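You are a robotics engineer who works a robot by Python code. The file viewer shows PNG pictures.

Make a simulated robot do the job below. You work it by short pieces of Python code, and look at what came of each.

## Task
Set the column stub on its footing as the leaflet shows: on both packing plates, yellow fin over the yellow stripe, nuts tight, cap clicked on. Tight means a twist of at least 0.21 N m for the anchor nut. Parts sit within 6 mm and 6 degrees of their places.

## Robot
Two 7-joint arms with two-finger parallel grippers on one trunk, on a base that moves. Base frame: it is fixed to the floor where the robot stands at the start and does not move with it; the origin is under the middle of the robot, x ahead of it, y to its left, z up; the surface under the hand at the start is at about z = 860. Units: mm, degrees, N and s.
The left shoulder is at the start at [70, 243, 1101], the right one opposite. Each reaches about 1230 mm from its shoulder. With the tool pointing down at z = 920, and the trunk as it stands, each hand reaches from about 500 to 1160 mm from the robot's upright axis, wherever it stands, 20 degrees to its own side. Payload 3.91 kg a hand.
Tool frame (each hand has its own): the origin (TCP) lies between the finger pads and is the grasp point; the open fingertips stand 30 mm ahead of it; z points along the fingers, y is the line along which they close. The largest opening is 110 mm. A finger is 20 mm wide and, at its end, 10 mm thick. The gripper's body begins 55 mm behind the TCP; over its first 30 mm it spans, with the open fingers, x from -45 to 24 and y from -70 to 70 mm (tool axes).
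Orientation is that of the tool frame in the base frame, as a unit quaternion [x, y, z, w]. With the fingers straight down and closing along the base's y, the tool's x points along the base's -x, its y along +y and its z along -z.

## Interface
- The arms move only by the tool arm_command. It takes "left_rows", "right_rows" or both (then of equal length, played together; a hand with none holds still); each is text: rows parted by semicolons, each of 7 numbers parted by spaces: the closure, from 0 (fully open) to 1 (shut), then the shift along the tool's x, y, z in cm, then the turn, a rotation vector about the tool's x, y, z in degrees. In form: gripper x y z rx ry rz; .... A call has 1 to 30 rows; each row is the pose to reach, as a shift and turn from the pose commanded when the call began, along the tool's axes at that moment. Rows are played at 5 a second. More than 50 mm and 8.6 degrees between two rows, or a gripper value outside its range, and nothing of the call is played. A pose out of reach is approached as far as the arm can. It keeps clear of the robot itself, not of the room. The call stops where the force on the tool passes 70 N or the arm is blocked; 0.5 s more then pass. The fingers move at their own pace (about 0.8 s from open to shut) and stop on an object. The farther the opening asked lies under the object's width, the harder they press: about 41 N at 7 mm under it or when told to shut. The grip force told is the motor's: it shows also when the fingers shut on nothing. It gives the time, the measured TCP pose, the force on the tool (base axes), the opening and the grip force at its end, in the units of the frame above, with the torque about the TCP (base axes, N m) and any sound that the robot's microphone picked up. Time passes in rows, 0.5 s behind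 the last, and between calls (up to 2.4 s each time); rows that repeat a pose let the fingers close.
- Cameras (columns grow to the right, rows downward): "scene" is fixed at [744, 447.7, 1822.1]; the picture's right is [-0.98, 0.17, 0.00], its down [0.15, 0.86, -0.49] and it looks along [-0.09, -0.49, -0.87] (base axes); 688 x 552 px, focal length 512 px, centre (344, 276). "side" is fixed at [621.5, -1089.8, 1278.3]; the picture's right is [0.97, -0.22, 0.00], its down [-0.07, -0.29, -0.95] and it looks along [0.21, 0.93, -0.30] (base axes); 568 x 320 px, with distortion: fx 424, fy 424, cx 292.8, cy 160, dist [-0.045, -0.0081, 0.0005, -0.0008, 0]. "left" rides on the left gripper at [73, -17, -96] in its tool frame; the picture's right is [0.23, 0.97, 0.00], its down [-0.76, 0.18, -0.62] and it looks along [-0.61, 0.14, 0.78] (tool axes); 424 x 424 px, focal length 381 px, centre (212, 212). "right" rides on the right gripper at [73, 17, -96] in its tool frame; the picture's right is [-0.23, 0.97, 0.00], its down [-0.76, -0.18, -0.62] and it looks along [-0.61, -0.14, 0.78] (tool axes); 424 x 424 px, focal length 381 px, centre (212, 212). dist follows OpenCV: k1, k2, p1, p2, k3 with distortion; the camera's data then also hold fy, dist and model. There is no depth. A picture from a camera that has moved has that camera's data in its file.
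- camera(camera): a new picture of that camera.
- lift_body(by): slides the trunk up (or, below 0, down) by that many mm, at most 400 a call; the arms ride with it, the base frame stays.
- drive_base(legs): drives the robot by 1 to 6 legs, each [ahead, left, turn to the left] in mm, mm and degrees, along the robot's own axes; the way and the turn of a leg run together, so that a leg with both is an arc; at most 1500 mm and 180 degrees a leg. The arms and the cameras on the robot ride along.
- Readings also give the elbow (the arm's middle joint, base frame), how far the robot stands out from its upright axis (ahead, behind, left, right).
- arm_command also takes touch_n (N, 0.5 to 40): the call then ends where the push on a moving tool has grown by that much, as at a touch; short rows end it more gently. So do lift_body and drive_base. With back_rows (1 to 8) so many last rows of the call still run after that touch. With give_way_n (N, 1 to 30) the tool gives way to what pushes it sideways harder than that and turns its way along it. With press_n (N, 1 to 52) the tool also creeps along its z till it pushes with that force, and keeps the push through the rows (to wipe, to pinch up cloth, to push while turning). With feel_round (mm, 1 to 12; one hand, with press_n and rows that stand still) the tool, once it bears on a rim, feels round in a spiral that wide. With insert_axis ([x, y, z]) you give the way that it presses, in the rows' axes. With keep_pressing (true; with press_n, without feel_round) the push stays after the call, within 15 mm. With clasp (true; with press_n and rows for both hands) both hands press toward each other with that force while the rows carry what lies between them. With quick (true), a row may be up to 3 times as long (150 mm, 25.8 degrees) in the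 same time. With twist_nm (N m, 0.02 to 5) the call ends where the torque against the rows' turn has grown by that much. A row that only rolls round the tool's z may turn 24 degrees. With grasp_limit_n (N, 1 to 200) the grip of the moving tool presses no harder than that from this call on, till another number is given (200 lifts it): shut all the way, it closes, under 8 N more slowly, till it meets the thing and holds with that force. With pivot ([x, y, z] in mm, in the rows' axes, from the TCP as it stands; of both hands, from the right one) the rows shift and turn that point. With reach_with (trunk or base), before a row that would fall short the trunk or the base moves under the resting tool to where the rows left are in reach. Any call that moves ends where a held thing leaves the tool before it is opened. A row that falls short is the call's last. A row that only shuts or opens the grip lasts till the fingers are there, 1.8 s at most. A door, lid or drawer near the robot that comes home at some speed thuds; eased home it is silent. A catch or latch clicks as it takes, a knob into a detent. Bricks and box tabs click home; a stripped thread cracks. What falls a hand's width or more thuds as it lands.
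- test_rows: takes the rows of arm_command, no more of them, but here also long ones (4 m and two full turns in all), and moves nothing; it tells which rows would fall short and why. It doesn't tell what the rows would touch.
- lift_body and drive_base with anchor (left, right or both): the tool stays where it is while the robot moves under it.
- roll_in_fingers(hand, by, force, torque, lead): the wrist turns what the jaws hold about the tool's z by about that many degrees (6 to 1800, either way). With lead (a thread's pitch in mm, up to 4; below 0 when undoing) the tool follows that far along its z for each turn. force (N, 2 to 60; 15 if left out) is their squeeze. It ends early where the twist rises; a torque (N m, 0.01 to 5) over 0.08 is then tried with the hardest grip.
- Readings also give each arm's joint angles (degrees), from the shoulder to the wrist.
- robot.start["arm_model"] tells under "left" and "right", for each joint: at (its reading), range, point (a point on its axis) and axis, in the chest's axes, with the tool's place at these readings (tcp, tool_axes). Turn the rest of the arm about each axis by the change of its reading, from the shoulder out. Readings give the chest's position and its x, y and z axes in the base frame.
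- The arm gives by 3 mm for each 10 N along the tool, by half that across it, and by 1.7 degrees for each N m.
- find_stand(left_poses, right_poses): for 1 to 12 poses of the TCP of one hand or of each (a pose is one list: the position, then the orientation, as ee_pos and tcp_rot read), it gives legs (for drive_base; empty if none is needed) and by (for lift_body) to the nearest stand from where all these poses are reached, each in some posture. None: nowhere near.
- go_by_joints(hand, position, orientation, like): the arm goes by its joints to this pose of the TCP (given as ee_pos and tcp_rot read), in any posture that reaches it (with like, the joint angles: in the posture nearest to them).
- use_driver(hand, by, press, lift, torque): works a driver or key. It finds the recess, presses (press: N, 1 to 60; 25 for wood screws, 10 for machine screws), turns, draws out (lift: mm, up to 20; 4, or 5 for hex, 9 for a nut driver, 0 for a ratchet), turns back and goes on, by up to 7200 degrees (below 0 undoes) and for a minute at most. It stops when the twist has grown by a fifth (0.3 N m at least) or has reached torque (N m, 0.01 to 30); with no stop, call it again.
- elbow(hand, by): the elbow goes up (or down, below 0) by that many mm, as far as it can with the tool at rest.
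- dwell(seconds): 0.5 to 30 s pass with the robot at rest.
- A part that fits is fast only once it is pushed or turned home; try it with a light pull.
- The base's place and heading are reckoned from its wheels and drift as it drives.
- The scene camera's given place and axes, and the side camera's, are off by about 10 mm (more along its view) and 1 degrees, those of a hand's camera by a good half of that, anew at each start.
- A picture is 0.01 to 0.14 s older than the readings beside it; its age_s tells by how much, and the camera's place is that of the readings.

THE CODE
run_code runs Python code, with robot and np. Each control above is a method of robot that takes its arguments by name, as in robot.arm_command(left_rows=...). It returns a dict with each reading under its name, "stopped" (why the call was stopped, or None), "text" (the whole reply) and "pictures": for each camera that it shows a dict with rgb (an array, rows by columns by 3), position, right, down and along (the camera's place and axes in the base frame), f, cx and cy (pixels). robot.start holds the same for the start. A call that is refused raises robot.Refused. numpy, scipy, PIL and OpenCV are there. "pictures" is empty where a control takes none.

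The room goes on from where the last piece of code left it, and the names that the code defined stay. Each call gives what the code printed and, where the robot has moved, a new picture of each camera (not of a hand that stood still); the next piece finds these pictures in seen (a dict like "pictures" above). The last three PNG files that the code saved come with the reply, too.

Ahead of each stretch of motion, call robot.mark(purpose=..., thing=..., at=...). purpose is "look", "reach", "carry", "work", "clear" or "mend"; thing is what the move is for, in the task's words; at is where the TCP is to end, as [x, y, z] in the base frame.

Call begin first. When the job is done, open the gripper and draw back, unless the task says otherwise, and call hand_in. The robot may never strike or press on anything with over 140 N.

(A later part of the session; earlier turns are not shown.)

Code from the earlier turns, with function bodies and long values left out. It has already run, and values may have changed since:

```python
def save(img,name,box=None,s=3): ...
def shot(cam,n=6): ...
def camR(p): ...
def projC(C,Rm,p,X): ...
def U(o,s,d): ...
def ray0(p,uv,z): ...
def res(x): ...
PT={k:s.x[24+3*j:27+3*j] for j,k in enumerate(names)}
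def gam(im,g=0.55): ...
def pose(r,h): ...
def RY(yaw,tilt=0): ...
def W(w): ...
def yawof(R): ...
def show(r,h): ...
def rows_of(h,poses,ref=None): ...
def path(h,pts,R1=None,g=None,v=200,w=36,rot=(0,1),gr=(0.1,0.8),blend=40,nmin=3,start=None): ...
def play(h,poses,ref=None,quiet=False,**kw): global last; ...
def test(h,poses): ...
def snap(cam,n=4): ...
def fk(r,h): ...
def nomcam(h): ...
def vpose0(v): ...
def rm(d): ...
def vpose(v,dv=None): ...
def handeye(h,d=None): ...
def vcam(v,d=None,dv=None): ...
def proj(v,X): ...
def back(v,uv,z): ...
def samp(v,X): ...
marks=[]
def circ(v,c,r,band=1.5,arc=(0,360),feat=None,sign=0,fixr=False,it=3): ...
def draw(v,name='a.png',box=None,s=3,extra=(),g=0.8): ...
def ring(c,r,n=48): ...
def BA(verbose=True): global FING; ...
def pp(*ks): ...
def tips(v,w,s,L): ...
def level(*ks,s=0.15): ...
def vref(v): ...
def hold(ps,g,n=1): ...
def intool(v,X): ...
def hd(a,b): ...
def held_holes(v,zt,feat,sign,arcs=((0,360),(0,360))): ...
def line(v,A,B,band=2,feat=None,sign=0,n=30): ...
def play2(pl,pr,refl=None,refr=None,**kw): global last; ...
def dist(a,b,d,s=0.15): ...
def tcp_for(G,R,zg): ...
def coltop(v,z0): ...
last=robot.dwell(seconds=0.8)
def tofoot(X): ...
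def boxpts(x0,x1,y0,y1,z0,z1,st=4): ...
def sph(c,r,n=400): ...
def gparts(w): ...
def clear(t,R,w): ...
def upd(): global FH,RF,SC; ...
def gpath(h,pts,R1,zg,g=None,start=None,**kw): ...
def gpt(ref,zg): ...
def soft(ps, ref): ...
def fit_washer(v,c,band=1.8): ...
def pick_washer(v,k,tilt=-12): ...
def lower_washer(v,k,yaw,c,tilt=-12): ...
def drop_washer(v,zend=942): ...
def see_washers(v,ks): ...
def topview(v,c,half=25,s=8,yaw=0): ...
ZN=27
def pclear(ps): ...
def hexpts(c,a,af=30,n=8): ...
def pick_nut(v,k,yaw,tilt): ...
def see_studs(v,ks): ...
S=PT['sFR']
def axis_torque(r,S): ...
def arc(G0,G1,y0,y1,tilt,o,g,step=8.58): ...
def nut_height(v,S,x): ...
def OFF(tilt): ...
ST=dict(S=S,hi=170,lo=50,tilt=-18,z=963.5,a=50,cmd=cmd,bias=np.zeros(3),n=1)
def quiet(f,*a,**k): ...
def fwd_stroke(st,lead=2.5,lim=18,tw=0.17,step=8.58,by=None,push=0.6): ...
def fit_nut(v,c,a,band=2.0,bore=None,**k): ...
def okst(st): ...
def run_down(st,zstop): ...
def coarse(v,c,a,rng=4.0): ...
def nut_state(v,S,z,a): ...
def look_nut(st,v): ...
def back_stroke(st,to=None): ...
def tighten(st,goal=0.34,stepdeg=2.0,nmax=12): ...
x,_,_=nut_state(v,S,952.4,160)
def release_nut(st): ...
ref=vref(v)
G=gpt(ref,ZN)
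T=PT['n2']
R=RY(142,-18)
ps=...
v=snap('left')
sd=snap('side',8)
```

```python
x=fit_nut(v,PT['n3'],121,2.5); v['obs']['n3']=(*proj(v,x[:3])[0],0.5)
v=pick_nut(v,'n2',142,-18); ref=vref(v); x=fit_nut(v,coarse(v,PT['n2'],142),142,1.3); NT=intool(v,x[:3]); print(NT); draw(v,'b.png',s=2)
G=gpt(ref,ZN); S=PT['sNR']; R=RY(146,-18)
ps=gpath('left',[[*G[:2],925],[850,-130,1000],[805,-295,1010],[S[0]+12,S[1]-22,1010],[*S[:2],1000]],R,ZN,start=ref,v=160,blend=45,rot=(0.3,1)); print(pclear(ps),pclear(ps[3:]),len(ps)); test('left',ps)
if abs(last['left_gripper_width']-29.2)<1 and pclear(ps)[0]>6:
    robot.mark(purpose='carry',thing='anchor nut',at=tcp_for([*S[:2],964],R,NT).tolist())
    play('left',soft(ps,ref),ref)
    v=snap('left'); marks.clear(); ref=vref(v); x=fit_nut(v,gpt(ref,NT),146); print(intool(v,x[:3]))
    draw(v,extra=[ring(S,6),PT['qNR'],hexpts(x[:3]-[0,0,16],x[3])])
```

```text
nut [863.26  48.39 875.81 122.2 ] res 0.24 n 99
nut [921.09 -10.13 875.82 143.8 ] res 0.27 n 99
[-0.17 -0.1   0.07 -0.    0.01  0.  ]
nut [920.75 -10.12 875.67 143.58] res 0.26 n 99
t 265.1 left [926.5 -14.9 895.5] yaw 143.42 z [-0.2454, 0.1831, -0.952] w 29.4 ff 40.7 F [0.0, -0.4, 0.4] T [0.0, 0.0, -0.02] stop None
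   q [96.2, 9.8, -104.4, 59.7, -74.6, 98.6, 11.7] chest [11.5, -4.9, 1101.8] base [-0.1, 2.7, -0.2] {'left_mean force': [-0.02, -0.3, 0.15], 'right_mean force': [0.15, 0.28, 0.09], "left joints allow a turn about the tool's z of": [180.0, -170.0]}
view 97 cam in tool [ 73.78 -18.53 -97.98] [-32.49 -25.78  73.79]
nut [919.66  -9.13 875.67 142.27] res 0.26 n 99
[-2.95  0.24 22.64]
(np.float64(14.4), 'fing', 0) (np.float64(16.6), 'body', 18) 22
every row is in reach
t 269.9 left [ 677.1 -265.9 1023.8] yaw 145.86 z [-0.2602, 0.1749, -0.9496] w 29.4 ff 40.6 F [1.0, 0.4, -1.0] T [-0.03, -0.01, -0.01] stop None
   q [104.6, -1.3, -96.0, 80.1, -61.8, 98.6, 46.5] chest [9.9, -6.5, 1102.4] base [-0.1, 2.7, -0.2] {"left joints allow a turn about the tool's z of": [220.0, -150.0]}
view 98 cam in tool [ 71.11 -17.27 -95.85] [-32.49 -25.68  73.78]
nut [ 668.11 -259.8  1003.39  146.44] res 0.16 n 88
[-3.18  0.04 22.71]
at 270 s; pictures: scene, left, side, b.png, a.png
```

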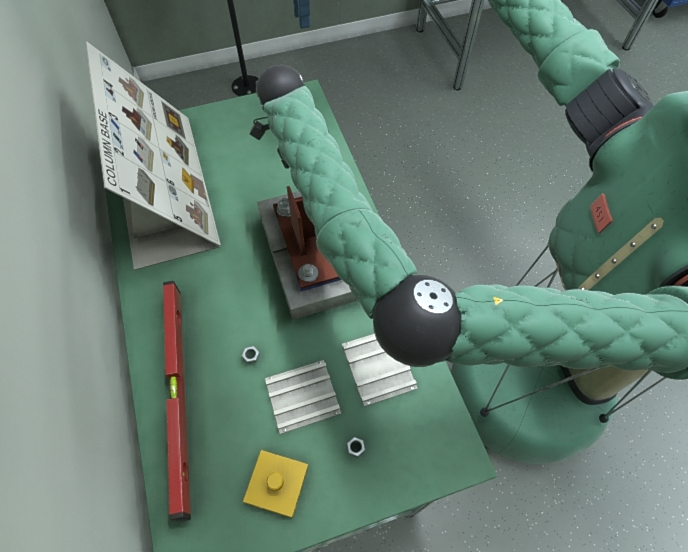

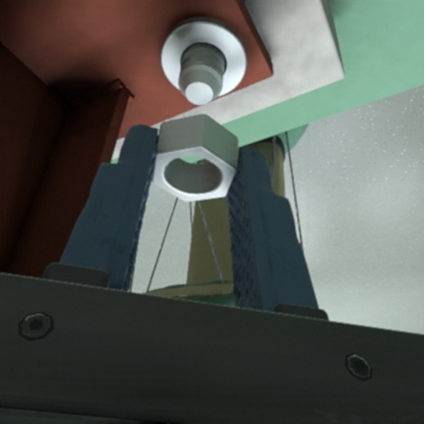

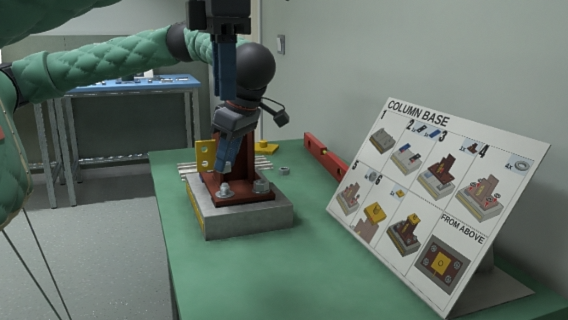

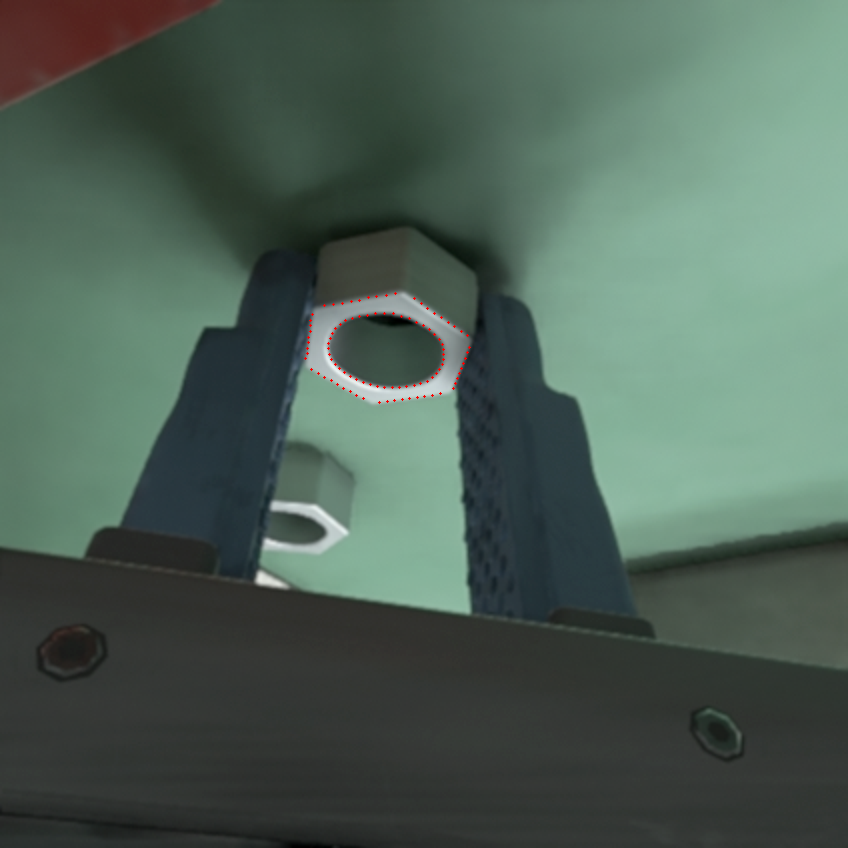

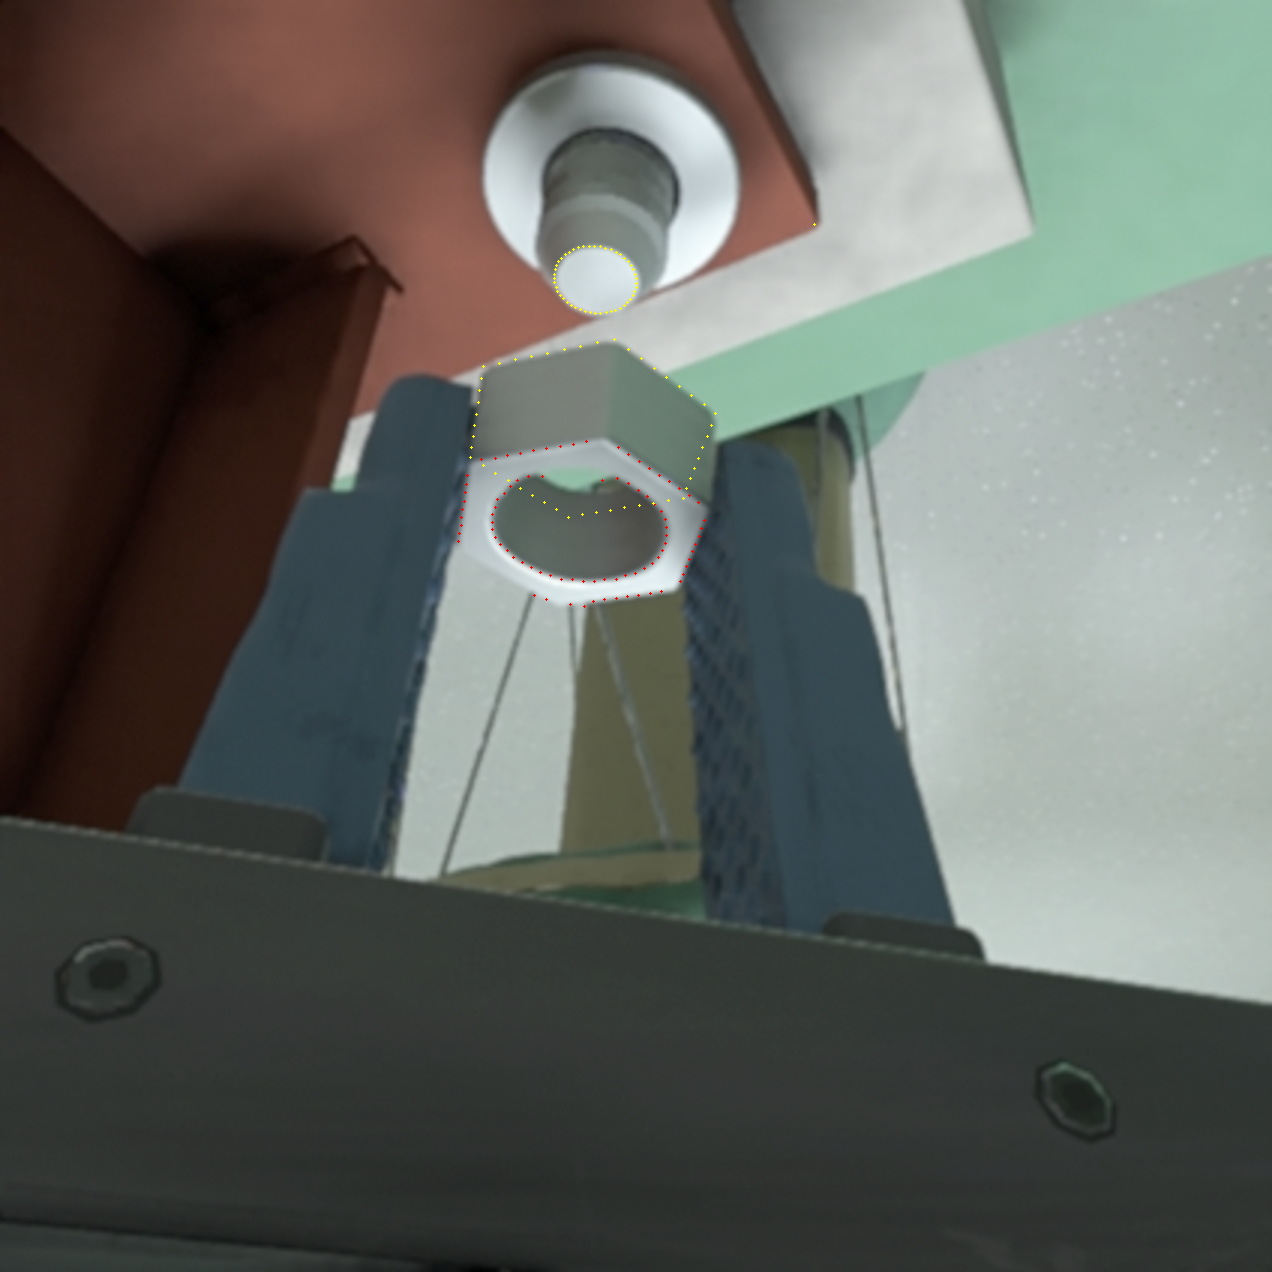

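```python
def set_nut(v,k,hi,tilt,NT):
    ref=vref(v); x=fit_nut(v,gpt(ref,NT),hi,1.3); NT=intool(v,x[:3]); S=PT[k].copy(); R=RY(hi,tilt)
    ps=gpath('left',[[*S[:2],984],[*S[:2],958]],R,NT,start=ref,v=22,blend=5,rot=(0,0.4)); print(pclear(ps)); assert pclear(ps)[0]>6
    robot.mark(purpose='carry',thing='anchor nut',at=tcp_for([*S[:2],964.5],R,NT).tolist())
    play('left',ps,ref,touch_n=7)
    v=snap('left'); ref=vref(v); G=gpt(ref,NT); x=fit_nut(v,G,hi,1.3); z,_=nut_height(v,S,x); print('G',G,'parallax z',z)
    return dict(S=S,hi=hi,lo=hi-120,tilt=tilt,z=964.8,zm=z,a=hi,NT=NT,G=G,v=v,bias=np.zeros(3),n=0)
def first_stroke(st):
    hi,tilt,NT,G=st['hi'],st['tilt'],st['NT'],st['G']; R=RY(hi,tilt); cmd=(tcp_for(G,R,NT),R); F=np.array(last['left_force'])
    G0=G+[0.15*F[0],0.15*F[1],-1.5]; G1=G0-[0,0,0.83]
    ps=[(tcp_for(G0,R,NT),R,1.0)]+arc(G0,G1,hi,hi-120,tilt,NT,1.0); print(pclear(ps)); assert pclear(ps)[0]>6
    robot.mark(purpose='work',thing='anchor nut',at=ps[-1][0].tolist())
    r=play('left',ps,cmd,twist_nm=0.25); print('Tz',axis_torque(r,st['S']),r['left_elbow']); assert not r['stopped']
    st.update(cmd=ps[-1][:2],a=hi-120,z=st['z']-0.83,n=1)
v['obs']=U((0,0),3,dict(fNR=(1033,234),qNR=(817,227)))
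see_studs(v,['sNR']); ST=set_nut(v,'sNR',146,-18,NT)
if abs(ST['zm']-965.3)<1.3:
    first_stroke(ST); back_stroke(ST)
    if okst(ST) and not fwd_stroke(ST,push=1.5): back_stroke(ST)
draw(ST['v'],s=2)
```

```text
sNR [-0.25 -0.18  0.  ] 6.1 0.06 90
[ 0.17  0.15 -0.06  0.01 -0.02  0.01]
nut [ 668.28 -259.64 1003.33  146.57] res 0.13 n 88
(np.float64(11.5), 'body', 6)
t 272.9 left [ 677.7 -264.8  990.3] yaw 146.21 z [-0.2589, 0.1736, -0.9502] w 29.4 ff 41.0 F [0.3, 0.3, -0.1] T [-0.05, 0.03, -0.03] stop stopped in row 12 (left hand): the force on the tool changed by as much as was asked; the commanded pose now lies on the row's line, as far along as the tool got
   q [102.7, -1.1, -97.4, 80.7, -63.4, 96.8, 46.8] chest [9.9, -6.7, 1102.6] base [-0.1, 2.7, -0.2] {"left joints allow a turn about the tool's z of": [220.0, -150.0], 'stopped in row 12 (left hand)': "the force on the tool changed by as much as was asked; the commanded pose now lies on the row's line, as far along as the tool got"}
view 99 cam in tool [ 73.88 -19.33 -95.8 ] [-32.63 -25.73  73.76]
nut [ 670.06 -258.86  969.53  147.56] res 0.23 n 91
G [ 670.26 -258.63  969.53] parallax z 969.0072198597117
at 273 s; pictures: scene, left, side, a.png
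```

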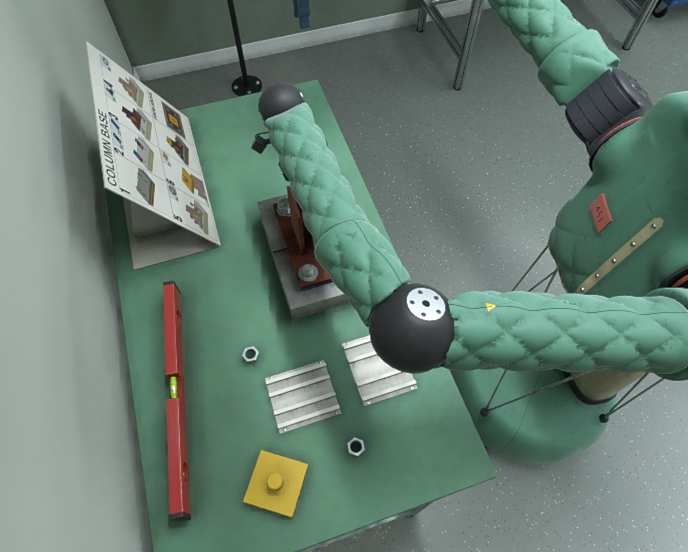

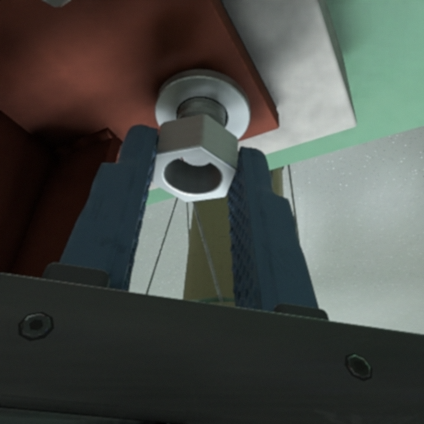

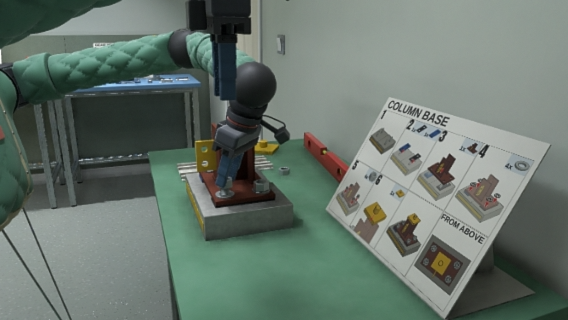

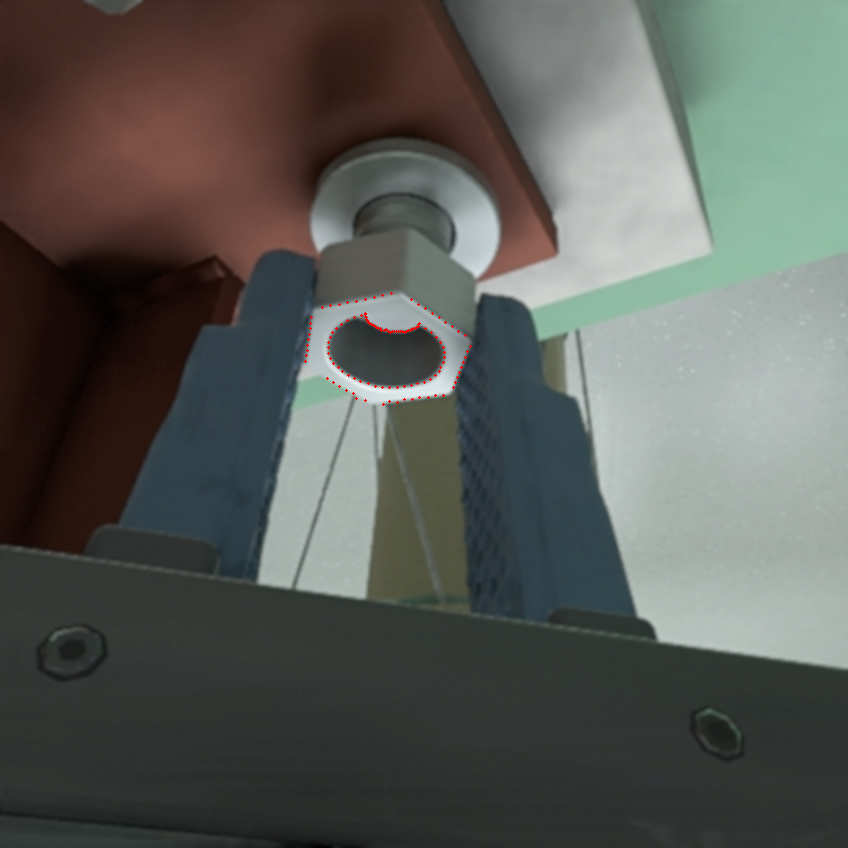

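```python
def ease_on(st):
    v=st['v']; S=st['S']; NT=st['NT']; ref=vref(v); G=gpt(ref,NT); x=fit_nut(v,G,st['hi'],1.3); z,c=nut_height(v,S,x); d=c[:2]-x[:2]; print('stud - nut',d)
    d=np.clip(d*0.7,-1,1); R=RY(st['hi'],st['tilt'])
    ps=gpath('left',[[*(G[:2]+d),G[2]-1.5],[*(G[:2]+d),961]],R,NT,start=ref,v=10,blend=1)
    robot.mark(purpose='carry',thing='anchor nut',at=tcp_for([*S[:2],964.5],R,NT).tolist())
    play('left',ps,ref,touch_n=10)
    v=snap('left'); ref=vref(v); G=gpt(ref,NT); x=fit_nut(v,G,st['hi'],1.3); z,_=nut_height(v,S,x); print('G',G,'parallax z',z); st.update(v=v,G=G,zm=z)
ease_on(ST); draw(ST['v'],s=2)
```

```text
nut [ 670.06 -258.86  969.53  147.56] res 0.23 n 91
stud - nut [-0.77 -0.07]
t 274.6 left [ 678.3 -264.   985.4] yaw 146.07 z [-0.2544, 0.1746, -0.9512] w 29.4 ff 40.8 F [-0.3, 0.1, 2.9] T [-0.02, 0.06, 0.0] stop stopped in row 6 (left hand): the force on the tool changed by as much as was asked; the commanded pose now lies on the row's line, as far along as the tool got
   q [102.5, -1.2, -97.6, 80.8, -63.8, 96.6, 46.7] chest [9.4, -6.6, 1102.3] base [-0.1, 2.7, -0.2] {"left joints allow a turn about the tool's z of": [220.0, -150.0], 'stopped in row 6 (left hand)': "the force on the tool changed by as much as was asked; the commanded pose now lies on the row's line, as far along as the tool got"}
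view 100 cam in tool [ 72.35 -17.53 -95.01] [-32.52 -25.73  73.71]
nut [ 669.67 -258.29  964.39  147.73] res 0.20 n 88
G [ 669.83 -258.04  964.39] parallax z 965.3047725895111
at 275 s; pictures: scene, left, side, a.png
```

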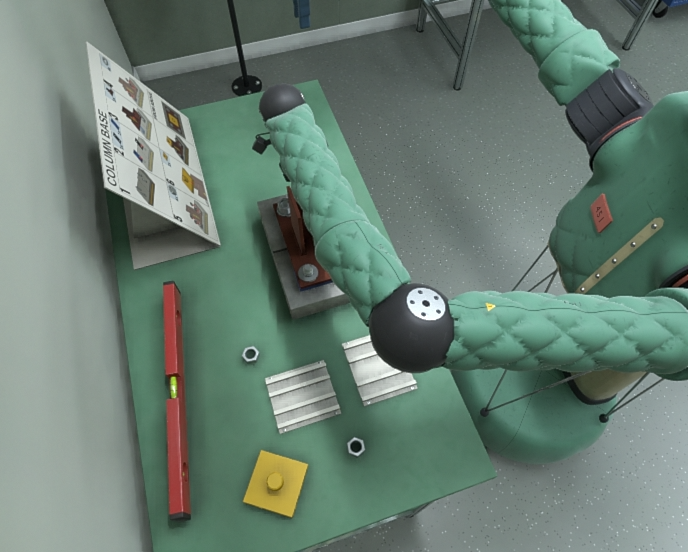

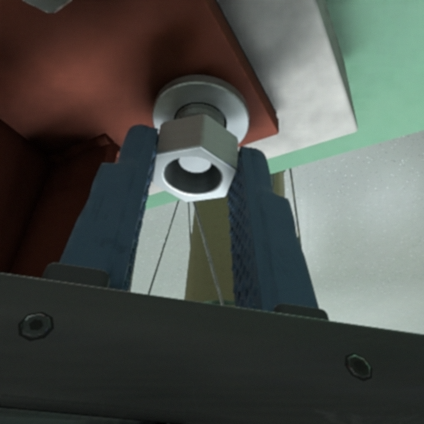

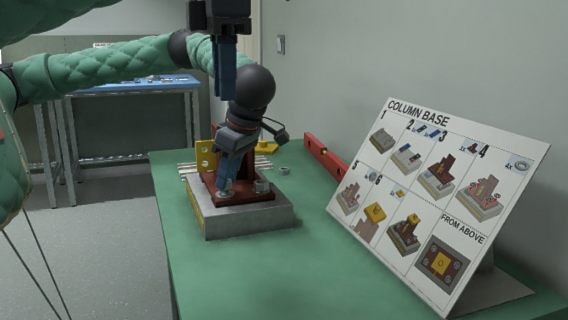

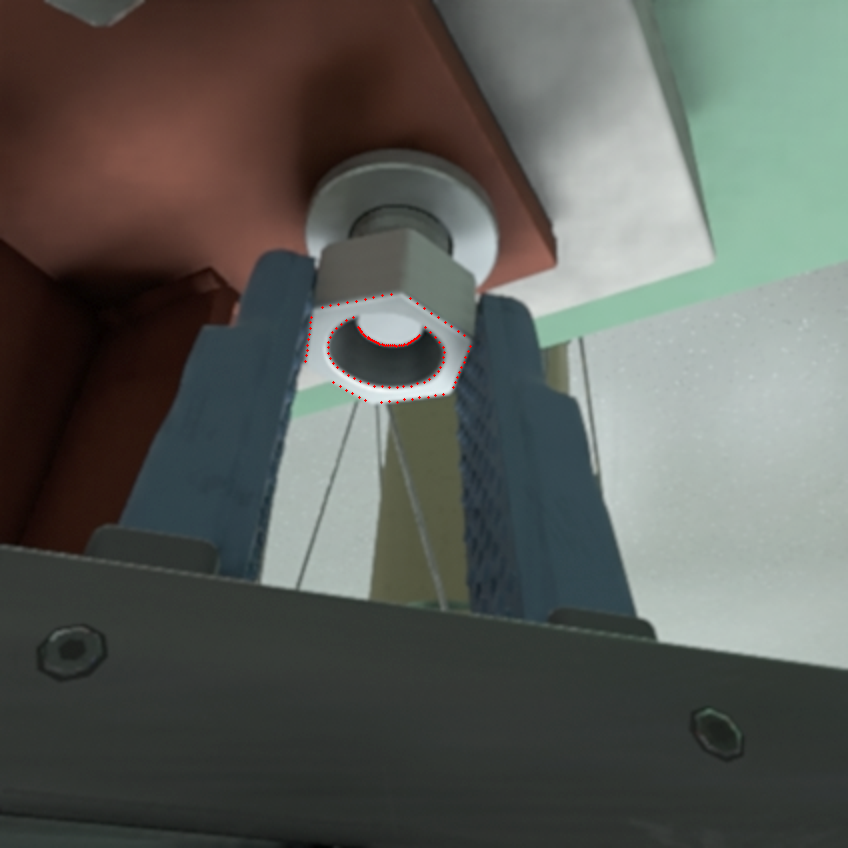

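```python
def okst(st): return abs(st['da'])<6 and np.abs(st['e']).max()<4.5 and (abs(st['zm']-st['z'])<1.8 or st['z']<955.5) and np.abs(st['bias']).max()<6
first_stroke(ST); back_stroke(ST)
if okst(ST) and not fwd_stroke(ST,push=1.5):
    back_stroke(ST); print(run_down(ST,950.5),ST['bias'])
draw(ST['v'],s=2)
```

```text
(np.float64(11.0), 'body', 0)
t 278.0 left [ 661.6 -262.6  984. ] yaw 25.94 z [0.2818, 0.1319, -0.9504] w 29.4 ff 41.0 F [2.2, -0.8, 5.7] T [-0.04, 0.04, 0.0] stop None
   q [103.9, 1.1, -96.2, 96.7, -93.1, 91.4, -59.1] chest [9.6, -5.6, 1101.4] base [-0.1, 2.7, -0.2] {"left joints allow a turn about the tool's z of": [110.0, -230.0]}
Tz 0.014852873717101173 [598.5, 218.3, 1229.2]
back t 282.0 z 964.90 (exp 963.97) err [-2.57  1.42 -1.08] dyaw 0.9 F [0.9, -0.2, -0.3]
turn 2 t 286.6 147.5->27.3 w 29.9/29.8 ff 16 Tz 0.02->0.03 F [-1.5, -0.5, -0.3] [1.4, 2.4, 5.6] T [-0.04, 0.01, 0.04] None {}
back t 290.8 z 964.20 (exp 963.14) err [-1.11  0.34  0.34] dyaw 0.0 F [0.7, 0.0, -0.9]
turn 3 t 295.4 148.2->28.3 w 29.6/29.6 ff 16 Tz 0.02->0.01 F [2.6, -0.6, 0.1] [6.4, -2.9, 2.1] T [-0.07, -0.23, -0.03] None {}
back t 299.5 z 963.31 (exp 962.30) err [ 0.14  0.47 -0.04] dyaw 0.9 F [-0.8, -0.4, -0.1]
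turn 4 t 303.9 149.6->29.6 w 29.6/29.6 ff 16 Tz 0.04->-0.01 F [-1.1, -0.1, 0.5] [7.0, -4.7, 0.2] T [-0.16, -0.29, -0.06] None {}
back t 308.3 z 962.43 (exp 961.47) err [-1.14  0.03 -0.98] dyaw -0.1 F [-0.2, -0.4, -0.8]
turn 5 t 312.9 150.2->30.4 w 29.6/29.6 ff 15 Tz -0.03->0.01 F [2.5, -1.1, 0.2] [8.9, 0.1, 1.5] T [-0.07, -0.18, -0.02] None {}
back t 317.0 z 961.69 (exp 960.64) err [ 1.09 -0.76  0.54] dyaw 1.0 F [0.3, 0.9, 0.1]
turn 6 t 321.6 151.8->31.9 w 29.7/29.7 ff 15 Tz -0.03->-0.02 F [-1.2, 0.6, 2.1] [3.8, 0.0, 1.6] T [-0.06, -0.23, -0.04] None {}
back t 324.2 z 961.07 (exp 959.80) err [ 0.94  0.46 -0.33] dyaw -0.2 F [-0.4, 0.3, -0.4]
turn 7 t 327.4 92.2->24.2 w 29.5/29.5 ff 16 Tz -0.04->0.02 F [2.9, -0.2, 0.9] [6.5, -2.2, 4.0] T [-0.02, -0.27, -0.01] None {}
back t 331.4 z 960.53 (exp 959.33) err [-0.58 -0.39 -0.1 ] dyaw -0.4 F [-0.4, -0.5, -0.2]
turn 8 t 336.0 144.2->24.2 w 29.7/29.7 ff 16 Tz 0.05->-0.00 F [-1.2, 1.4, 3.4] [6.5, 1.6, 5.6] T [-0.08, -0.25, 0.0] None {}
back t 340.1 z 959.58 (exp 958.50) err [-1.28  1.03 -0.46] dyaw -0.6 F [0.3, 0.6, -1.0]
turn 9 t 344.6 144.2->24.1 w 29.5/29.5 ff 16 Tz -0.02->0.02 F [-1.4, -0.3, -0.4] [11.4, -2.6, 1.6] T [-0.14, -0.25, -0.02] None {}
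back t 349.1 z 958.90 (exp 957.66) err [ 1.15 -0.87  0.14] dyaw -1.6 F [0.3, -1.0, 0.2]
turn 10 t 353.5 143.2->23.6 w 29.6/29.5 ff 15 Tz -0.02->0.04 F [2.2, -1.0, -0.1] [5.2, -2.8, 1.2] T [-0.08, -0.24, 0.01] None {}
back t 357.5 z 957.99 (exp 956.84) err [-1.42 -0.23  0.17] dyaw -1.9 F [-0.2, -0.4, 0.7]
turn 11 t 361.9 142.7->24.1 w 29.6/29.5 ff 16 Tz 0.02->0.06 F [2.1, 3.4, 0.4] [11.8, -2.6, 1.4] T [-0.1, -0.31, 0.0] None {}
back t 366.3 z 957.09 (exp 956.01) err [-0.99 -0.13  0.06] dyaw -0.5 F [0.1, -0.4, 0.0]
turn 12 t 370.7 144.1->24.5 w 29.6/29.6 ff 16 Tz 0.03->0.01 F [-1.0, 4.7, 2.1] [14.3, 1.6, -0.7] T [-0.01, -0.3, -0.03] None {}
back t 375.1 z 955.00 (exp 955.18) err [ 0.78 -0.55  0.17] dyaw -1.2 F [-0.1, -0.2, 0.1]
turn 13 t 379.4 143.5->24.2 w 29.5/29.5 ff 16 Tz 0.04->0.05 F [2.8, -0.6, 0.6] [12.2, 0.2, -0.1] T [-0.05, -0.24, 0.01] None {}
back t 383.9 z 954.67 (exp 954.35) err [ 0.04  0.35 -0.78] dyaw -0.5 F [0.2, 0.1, 0.1]
turn 14 t 388.4 144.1->24.3 w 29.8/29.8 ff 16 Tz 0.04->-0.00 F [2.8, 2.0, 0.5] [12.5, 0.2, 0.3] T [-0.03, -0.29, -0.03] None {}
back t 392.9 z 954.49 (exp 953.51) err [ 0.63 -0.14  0.26] dyaw -0.5 F [0.4, -0.3, -0.7]
turn 15 t 397.4 144.2->24.2 w 29.4/29.4 ff 16 Tz 0.02->0.04 F [2.8, -0.9, 0.2] [9.7, -0.7, 1.8] T [-0.09, -0.28, 0.0] None {}
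back t 401.5 z 951.58 (exp 952.68) err [-0.04  0.07 -0.03] dyaw -0.3 F [0.0, 0.0, -0.4]
turn 16 t 405.2 144.6->62.0 w 29.6/29.7 ff 15 Tz -0.01->-0.15 F [-1.0, -0.1, -0.1] [1.6, -3.1, -0.8] T [0.07, 0.1, -0.17] stopped in row 12 (left hand): the torque grew by the amount asked; the commanded pose is now the measured one {}
stop [0. 0. 0.]
at 405 s; pictures: scene, left, side, a.png
```

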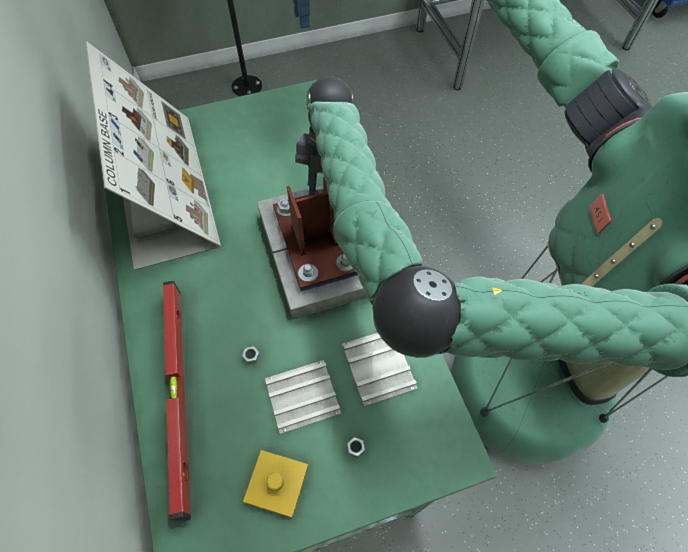

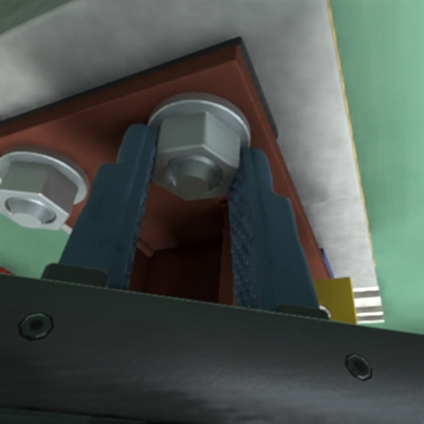

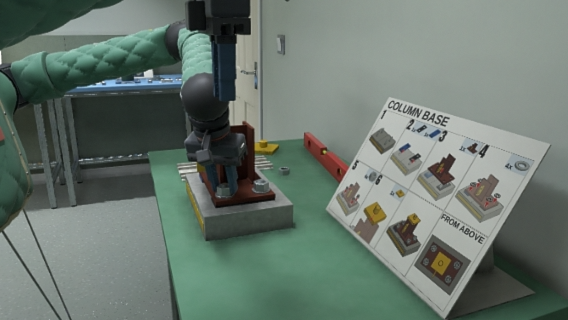

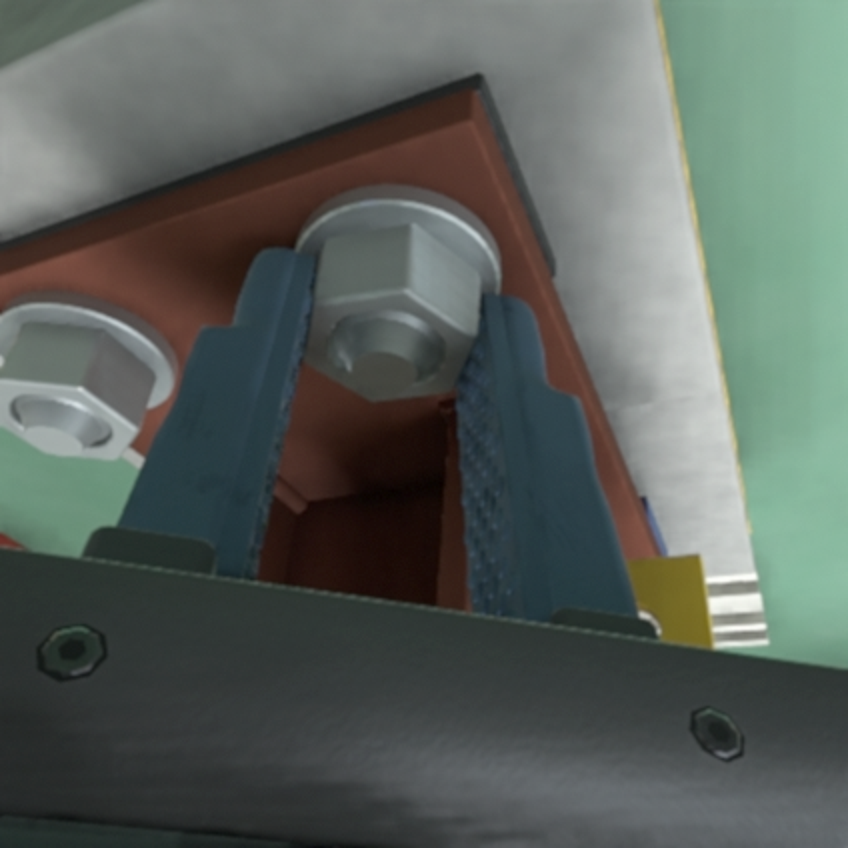

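```python
tighten(ST,goal=0.32,stepdeg=1.2); marks.clear(); draw(ST['v'],s=2)
```

```text
grip 29.6 39.9 -0.032934813422952174
406.3 cmd 60.8 yaw 61.71 Tz 0.377 [-0.3, -5.1, -0.2] [0.09, 0.17, 0.36] 29.3 38.6 None {}
at 406 s; pictures: scene, side, a.png
```

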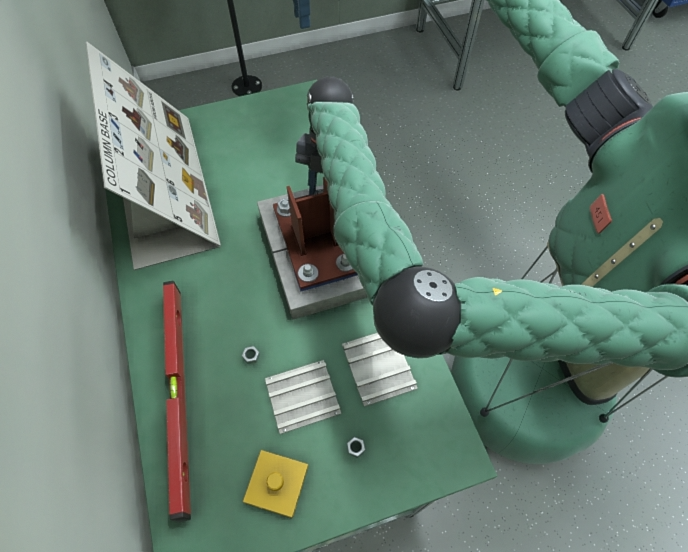

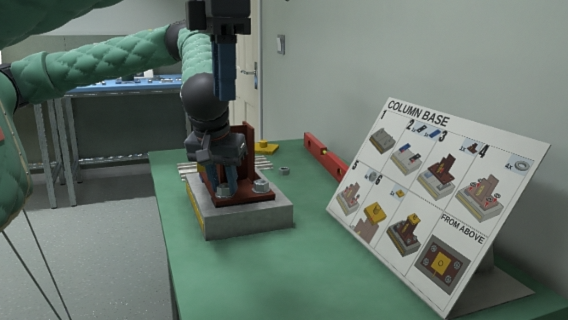

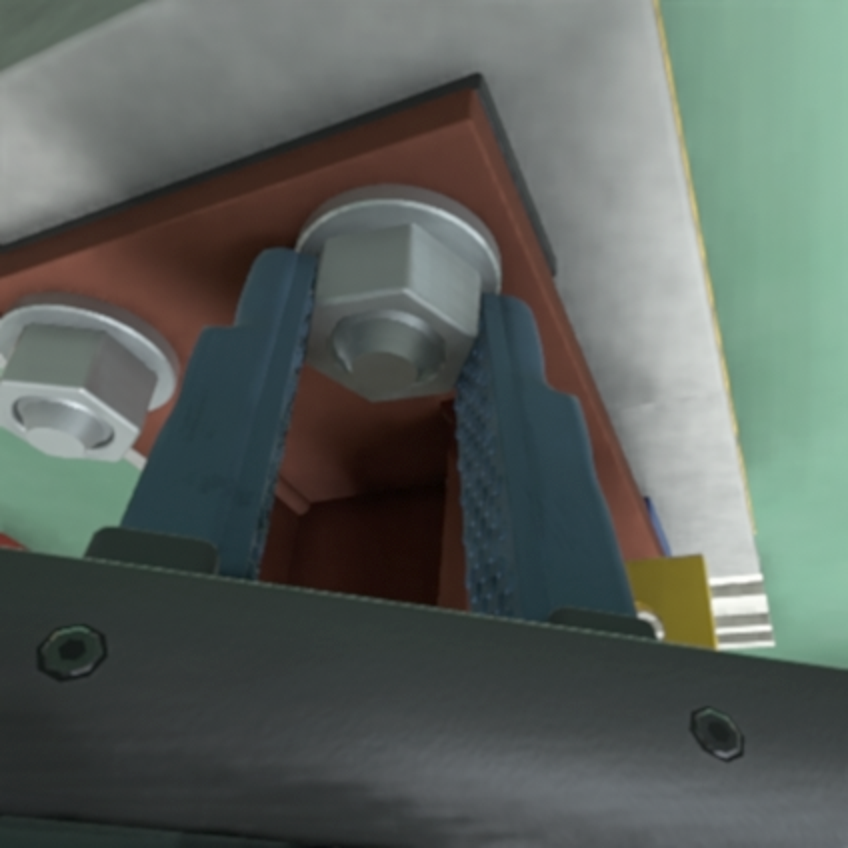

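```python
v=release_nut(ST); draw(v,'b.png',(0,60,300,260),4)
ref=vref(v); G=gpt(ref,ZN); T=PT['n3']; R=RY(122,22)
ps=gpath('left',[[G[0],G[1]-3,1000],[G[0]+3,G[1]-10,1100],[790,-90,1100],[*T[:2],950],[*T[:2],903]],R,ZN,W(48),start=ref,v=220,blend=45,rot=(0.3,0.92)); print(pclear(ps),pclear(ps[2:]),len(ps),clear(tcp_for([*T[:2],871],R,ZN),R,46)); assert pclear(ps)[0]>8; test('left',ps)
robot.mark(purpose='reach',thing='anchor nut',at=tcp_for(T-[0,0,5],R,ZN).tolist())
play('left',ps,ref); v=snap('left'); marks.clear(); print(last['left_elbow'])
draw(v,s=2,extra=[hexpts(T,122),ring(T,10.5)])
sd=snap('side',8); draw(sd,'c.png',(212,170,282,205),16)
```

```text
t 407.8 left [ 666.1 -265.9  971.8] yaw 61.57 z [0.1567, 0.2728, -0.9492] w 43.9 ff 0.1 F [-0.6, -0.2, -0.8] T [0.0, -0.02, 0.02] stop None
   q [105.3, -2.4, -99.5, 90.3, -83.9, 95.8, -27.9] chest [10.0, -5.7, 1098.9] base [-0.1, 2.7, -0.2] {'left_mean force': [-0.26, -0.26, -0.23], 'right_mean force': [-0.17, 0.18, -0.19], "left joints allow a turn about the tool's z of": [140.0, -200.0]}
view 132 cam in tool [ 70.88 -17.89 -96.12] [-32.43 -25.73  73.84]
(np.float64(15.9), 'box', 0) (np.float64(21.3), 'fing', 3) 19 (np.float64(54.4), 'body')
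every row is in reach
t 412.1 left [859.6  59.3 929. ] yaw 121.29 z [0.197, -0.3225, -0.9258] w 47.2 ff 0.1 F [0.4, 1.1, -0.4] T [0.0, -0.03, 0.01] stop None
   q [96.9, 36.0, -98.3, 96.0, -85.6, 62.8, 0.8] chest [10.9, -3.9, 1099.5] base [-0.1, 2.7, -0.2] {"left joints allow a turn about the tool's z of": [170.0, -170.0]}
view 133 cam in tool [ 73.81 -17.36 -95.47] [-32.46 -25.94  73.68]
[526.6, 531.3, 1151.0]
at 412 s; pictures: scene, left, side, b.png, a.png, c.png
```

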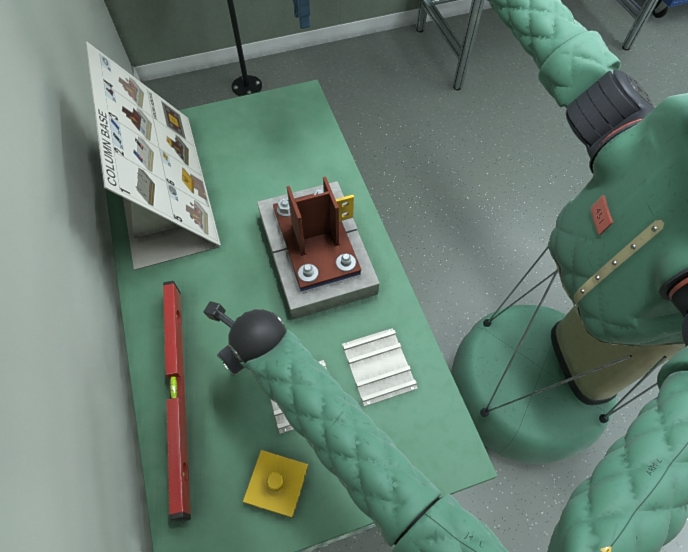

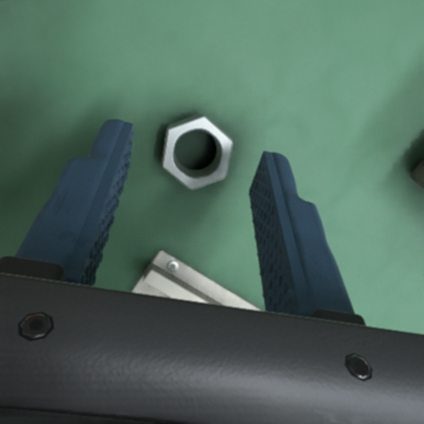

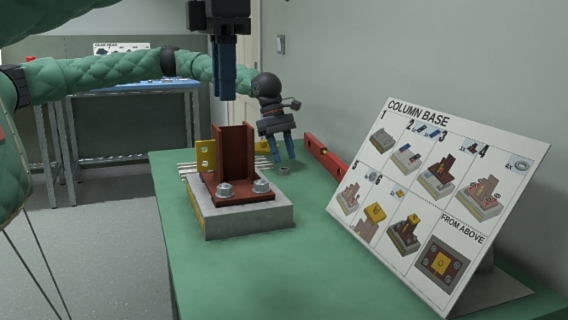

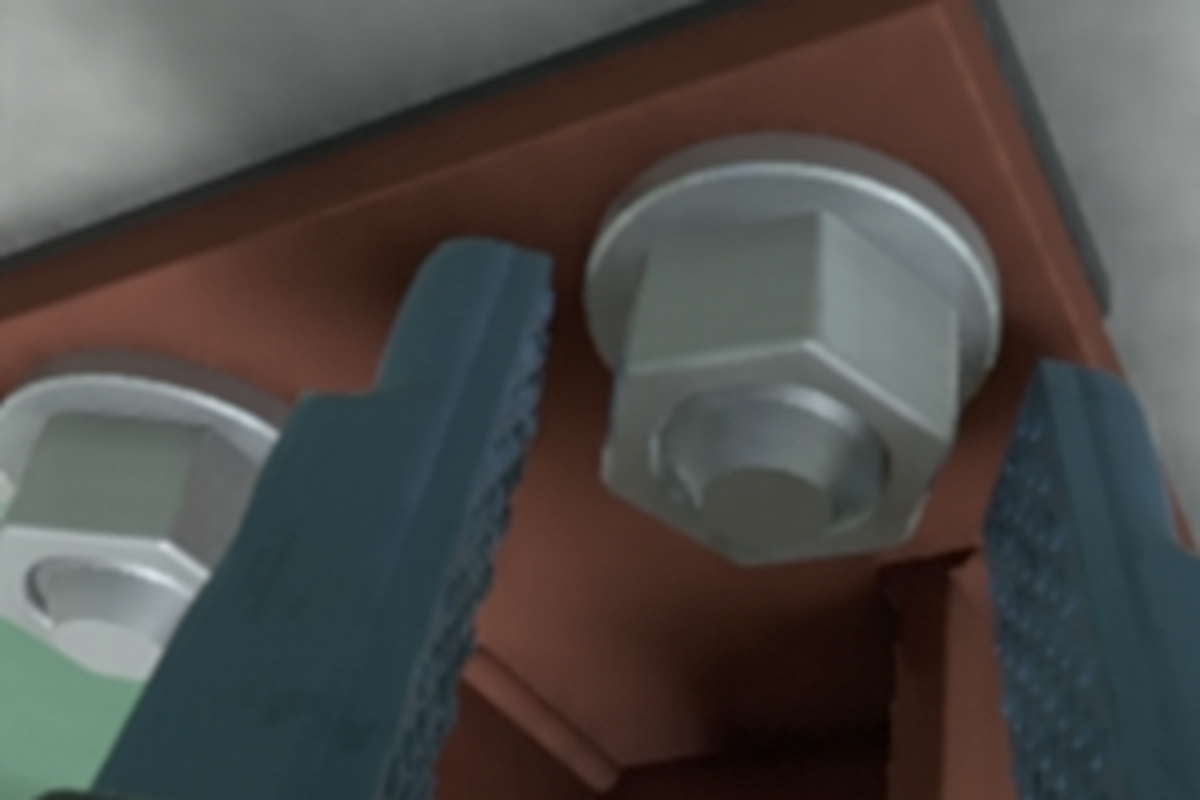

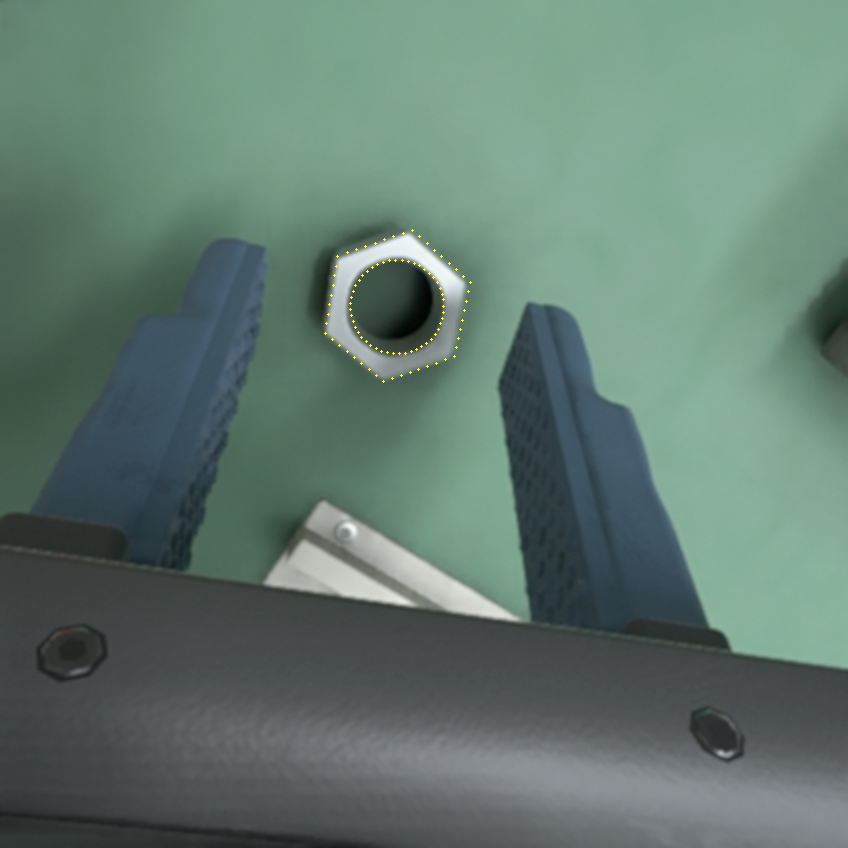

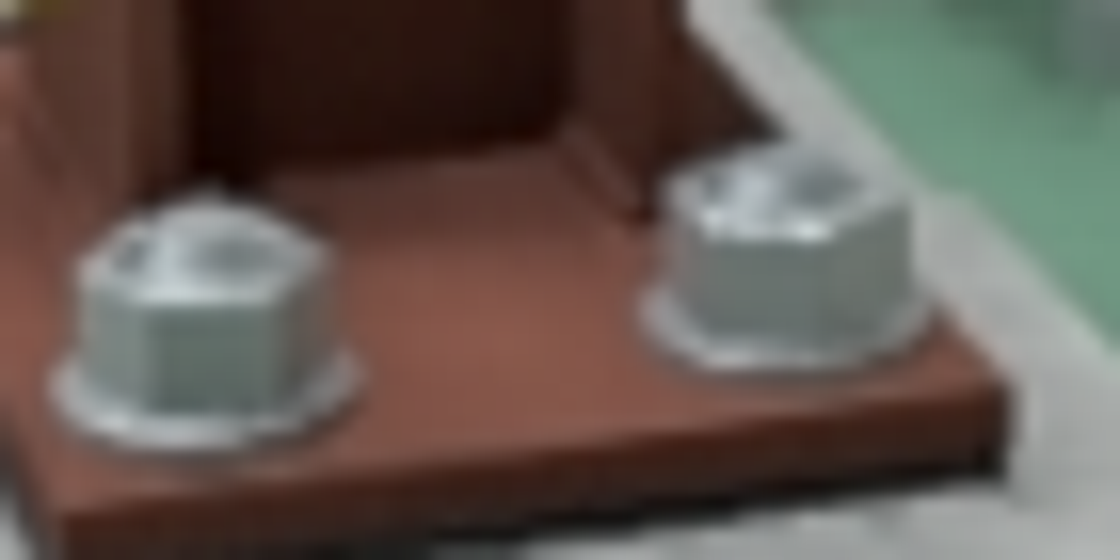

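```python
v['obs']['rk1']=(324/2,501/2)
v=pick_nut(v,'n3',122,22); ref=vref(v); x=fit_nut(v,coarse(v,PT['n3'],122),122,1.3); NT=intool(v,x[:3]); print(NT,OFF(22)); draw(v,'b.png',s=2)
G=gpt(ref,NT); S=PT['sFL']; R=RY(146,22)
ps=gpath('left',[[*G[:2],930],[S[0]+40,S[1]+45,1005],[S[0]+3,S[1]+4,1005],[*S[:2],988]],R,NT,start=ref,v=150,blend=45,rot=(0.2,0.9)); print(pclear(ps),len(ps)); test('left',ps)
if abs(last['left_gripper_width']-29.2)<1 and pclear(ps)[0]>6:
    robot.mark(purpose='carry',thing='anchor nut',at=tcp_for([*S[:2],964],R,NT).tolist())
    play('left',soft(ps,ref),ref)
    v=snap('left'); marks.clear(); ref=vref(v); x=fit_nut(v,gpt(ref,NT),146); print(intool(v,x[:3]))
    draw(v,extra=[ring(S,6),ring(PT['sNL'],6),PT['qFL'],PT['uFL']])
    sd=snap('side'); draw(sd,'c.png',(190,60,310,200),8)
```

```text
nut [862.83  48.57 875.67 121.87] res 0.33 n 97
[ 0.43 -0.38 23.74 -0.    0.09  0.03]
Traceback (most recent call last):
  File "code64", line 3, in <module>
    v=pick_nut(v,'n3',122,22); ref=vref(v); x=fit_nut(v,coarse(v,PT['n3'],122),122,1.3); NT=intool(v,x[:3]); print(NT,OFF(22)); draw(v,'b.png',s=2)
  File "code48", line 24, in pick_nut
    x=fit_nut(v,PT[k],yaw,2.5); v['obs'][k]=(*proj(v,x[:3])[0],0.3); BA(False); upd(); print(v['d']); assert np.abs(v['d'][:3]).max()<2
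                                                                                                             ^^^^^^^^^^^^^^^^^^^^^^^^^^
AssertionError
at 412 s; pictures: none, as the robot has not moved
```

```python
del v['obs']['rk1']; v['d']=np.zeros(6); BA(False); BA(); upd()
v=pick_nut(v,'n3',122,22); ref=vref(v); x=fit_nut(v,coarse(v,PT['n3'],122),122,1.3); NT=intool(v,x[:3]); print(NT,OFF(22)); draw(v,'b.png',s=2)
G=gpt(ref,NT); S=PT['sFL']; R=RY(146,22)
ps=gpath('left',[[*G[:2],930],[S[0]+40,S[1]+45,1005],[S[0]+3,S[1]+4,1005],[*S[:2],988]],R,NT,start=ref,v=150,blend=45,rot=(0.2,0.9)); print(pclear(ps),len(ps)); test('left',ps)
if abs(last['left_gripper_width']-29.2)<1 and pclear(ps)[0]>6:
    robot.mark(purpose='carry',thing='anchor nut',at=tcp_for([*S[:2],964],R,NT).tolist())
    play('left',soft(ps,ref),ref)
    v=snap('left'); marks.clear(); ref=vref(v); x=fit_nut(v,gpt(ref,NT),146); print(intool(v,x[:3]))
    draw(v,extra=[ring(S,6),ring(PT['sNL'],6),PT['qFL'],PT['uFL']])
    sd=snap('side'); draw(sd,'c.png',(190,60,310,200),8)
```

```text
cost 96.5 dof 348 fing [ 9.53  1.03 29.92] bad [((6, 'kcFR'), np.float64(-2.9)), ((9, 'wFR'), np.float64(-3.5))]
scene [ 6.08 -4.77  7.02 -0.15  0.17 -0.42] [2.81 1.9  2.08 0.13 0.16 0.06]
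side [-2.8  -9.99  5.63 -0.8  -0.66 -0.12] [1.35 1.38 1.6  0.08 0.12 0.07]
left [ 2.08  5.23 -1.19 -0.37  0.07 -0.14] [0.23 0.21 0.46 0.07 0.08 0.06]
right [-3.43  6.55  6.53 -0.11  0.49  0.3 ] [0.35 0.31 0.45 0.1  0.12 0.09]
nut [862.81  48.49 875.66 121.95] res 0.30 n 97
[-0.02 -0.04  0.   -0.    0.   -0.  ]
nut [862.81  48.5  875.66 122.12] res 0.29 n 97
t 414.1 left [857.9  55.5 894.5] yaw 122.10 z [0.1962, -0.3151, -0.9286] w 29.3 ff 41.4 F [-0.2, 0.0, 0.9] T [-0.01, -0.02, -0.02] stop None
   q [95.0, 35.6, -99.2, 96.1, -87.9, 61.2, 2.5] chest [10.9, -3.9, 1099.5] base [-0.1, 2.7, -0.2] {'left_mean force': [-0.1, 0.08, -0.09], 'right_mean force': [-0.2, 0.03, -0.12], "left joints allow a turn about the tool's z of": [170.0, -170.0]}
view 135 cam in tool [ 73.7  -17.19 -95.6 ] [-32.43 -25.93  73.7 ]
nut [862.64  48.66 875.66 122.25] res 0.34 n 82
[ 0.33 -0.15 20.44] [ 1.87  0.   22.36]
(np.float64(11.4), 'body', 11) 12
every row is in reach
t 417.2 left [ 716.4  -75.2 1008.2] yaw 146.02 z [0.3147, -0.219, -0.9236] w 29.3 ff 40.5 F [0.0, 0.4, 0.0] T [0.02, -0.01, 0.01] stop None
   q [106.8, 27.3, -98.9, 111.9, -94.7, 68.9, 53.1] chest [9.9, -2.9, 1098.2] base [-0.1, 2.7, -0.2] {"left joints allow a turn about the tool's z of": [220.0, -120.0]}
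view 136 cam in tool [ 75.92 -17.29 -94.1 ] [-32.6  -25.98  73.69]
nut [724.76 -80.34 989.24 146.53] res 0.39 n 77
[ 0.41 -0.33 20.47]
at 417 s; pictures: scene, left, side, b.png, a.png, c.png
```

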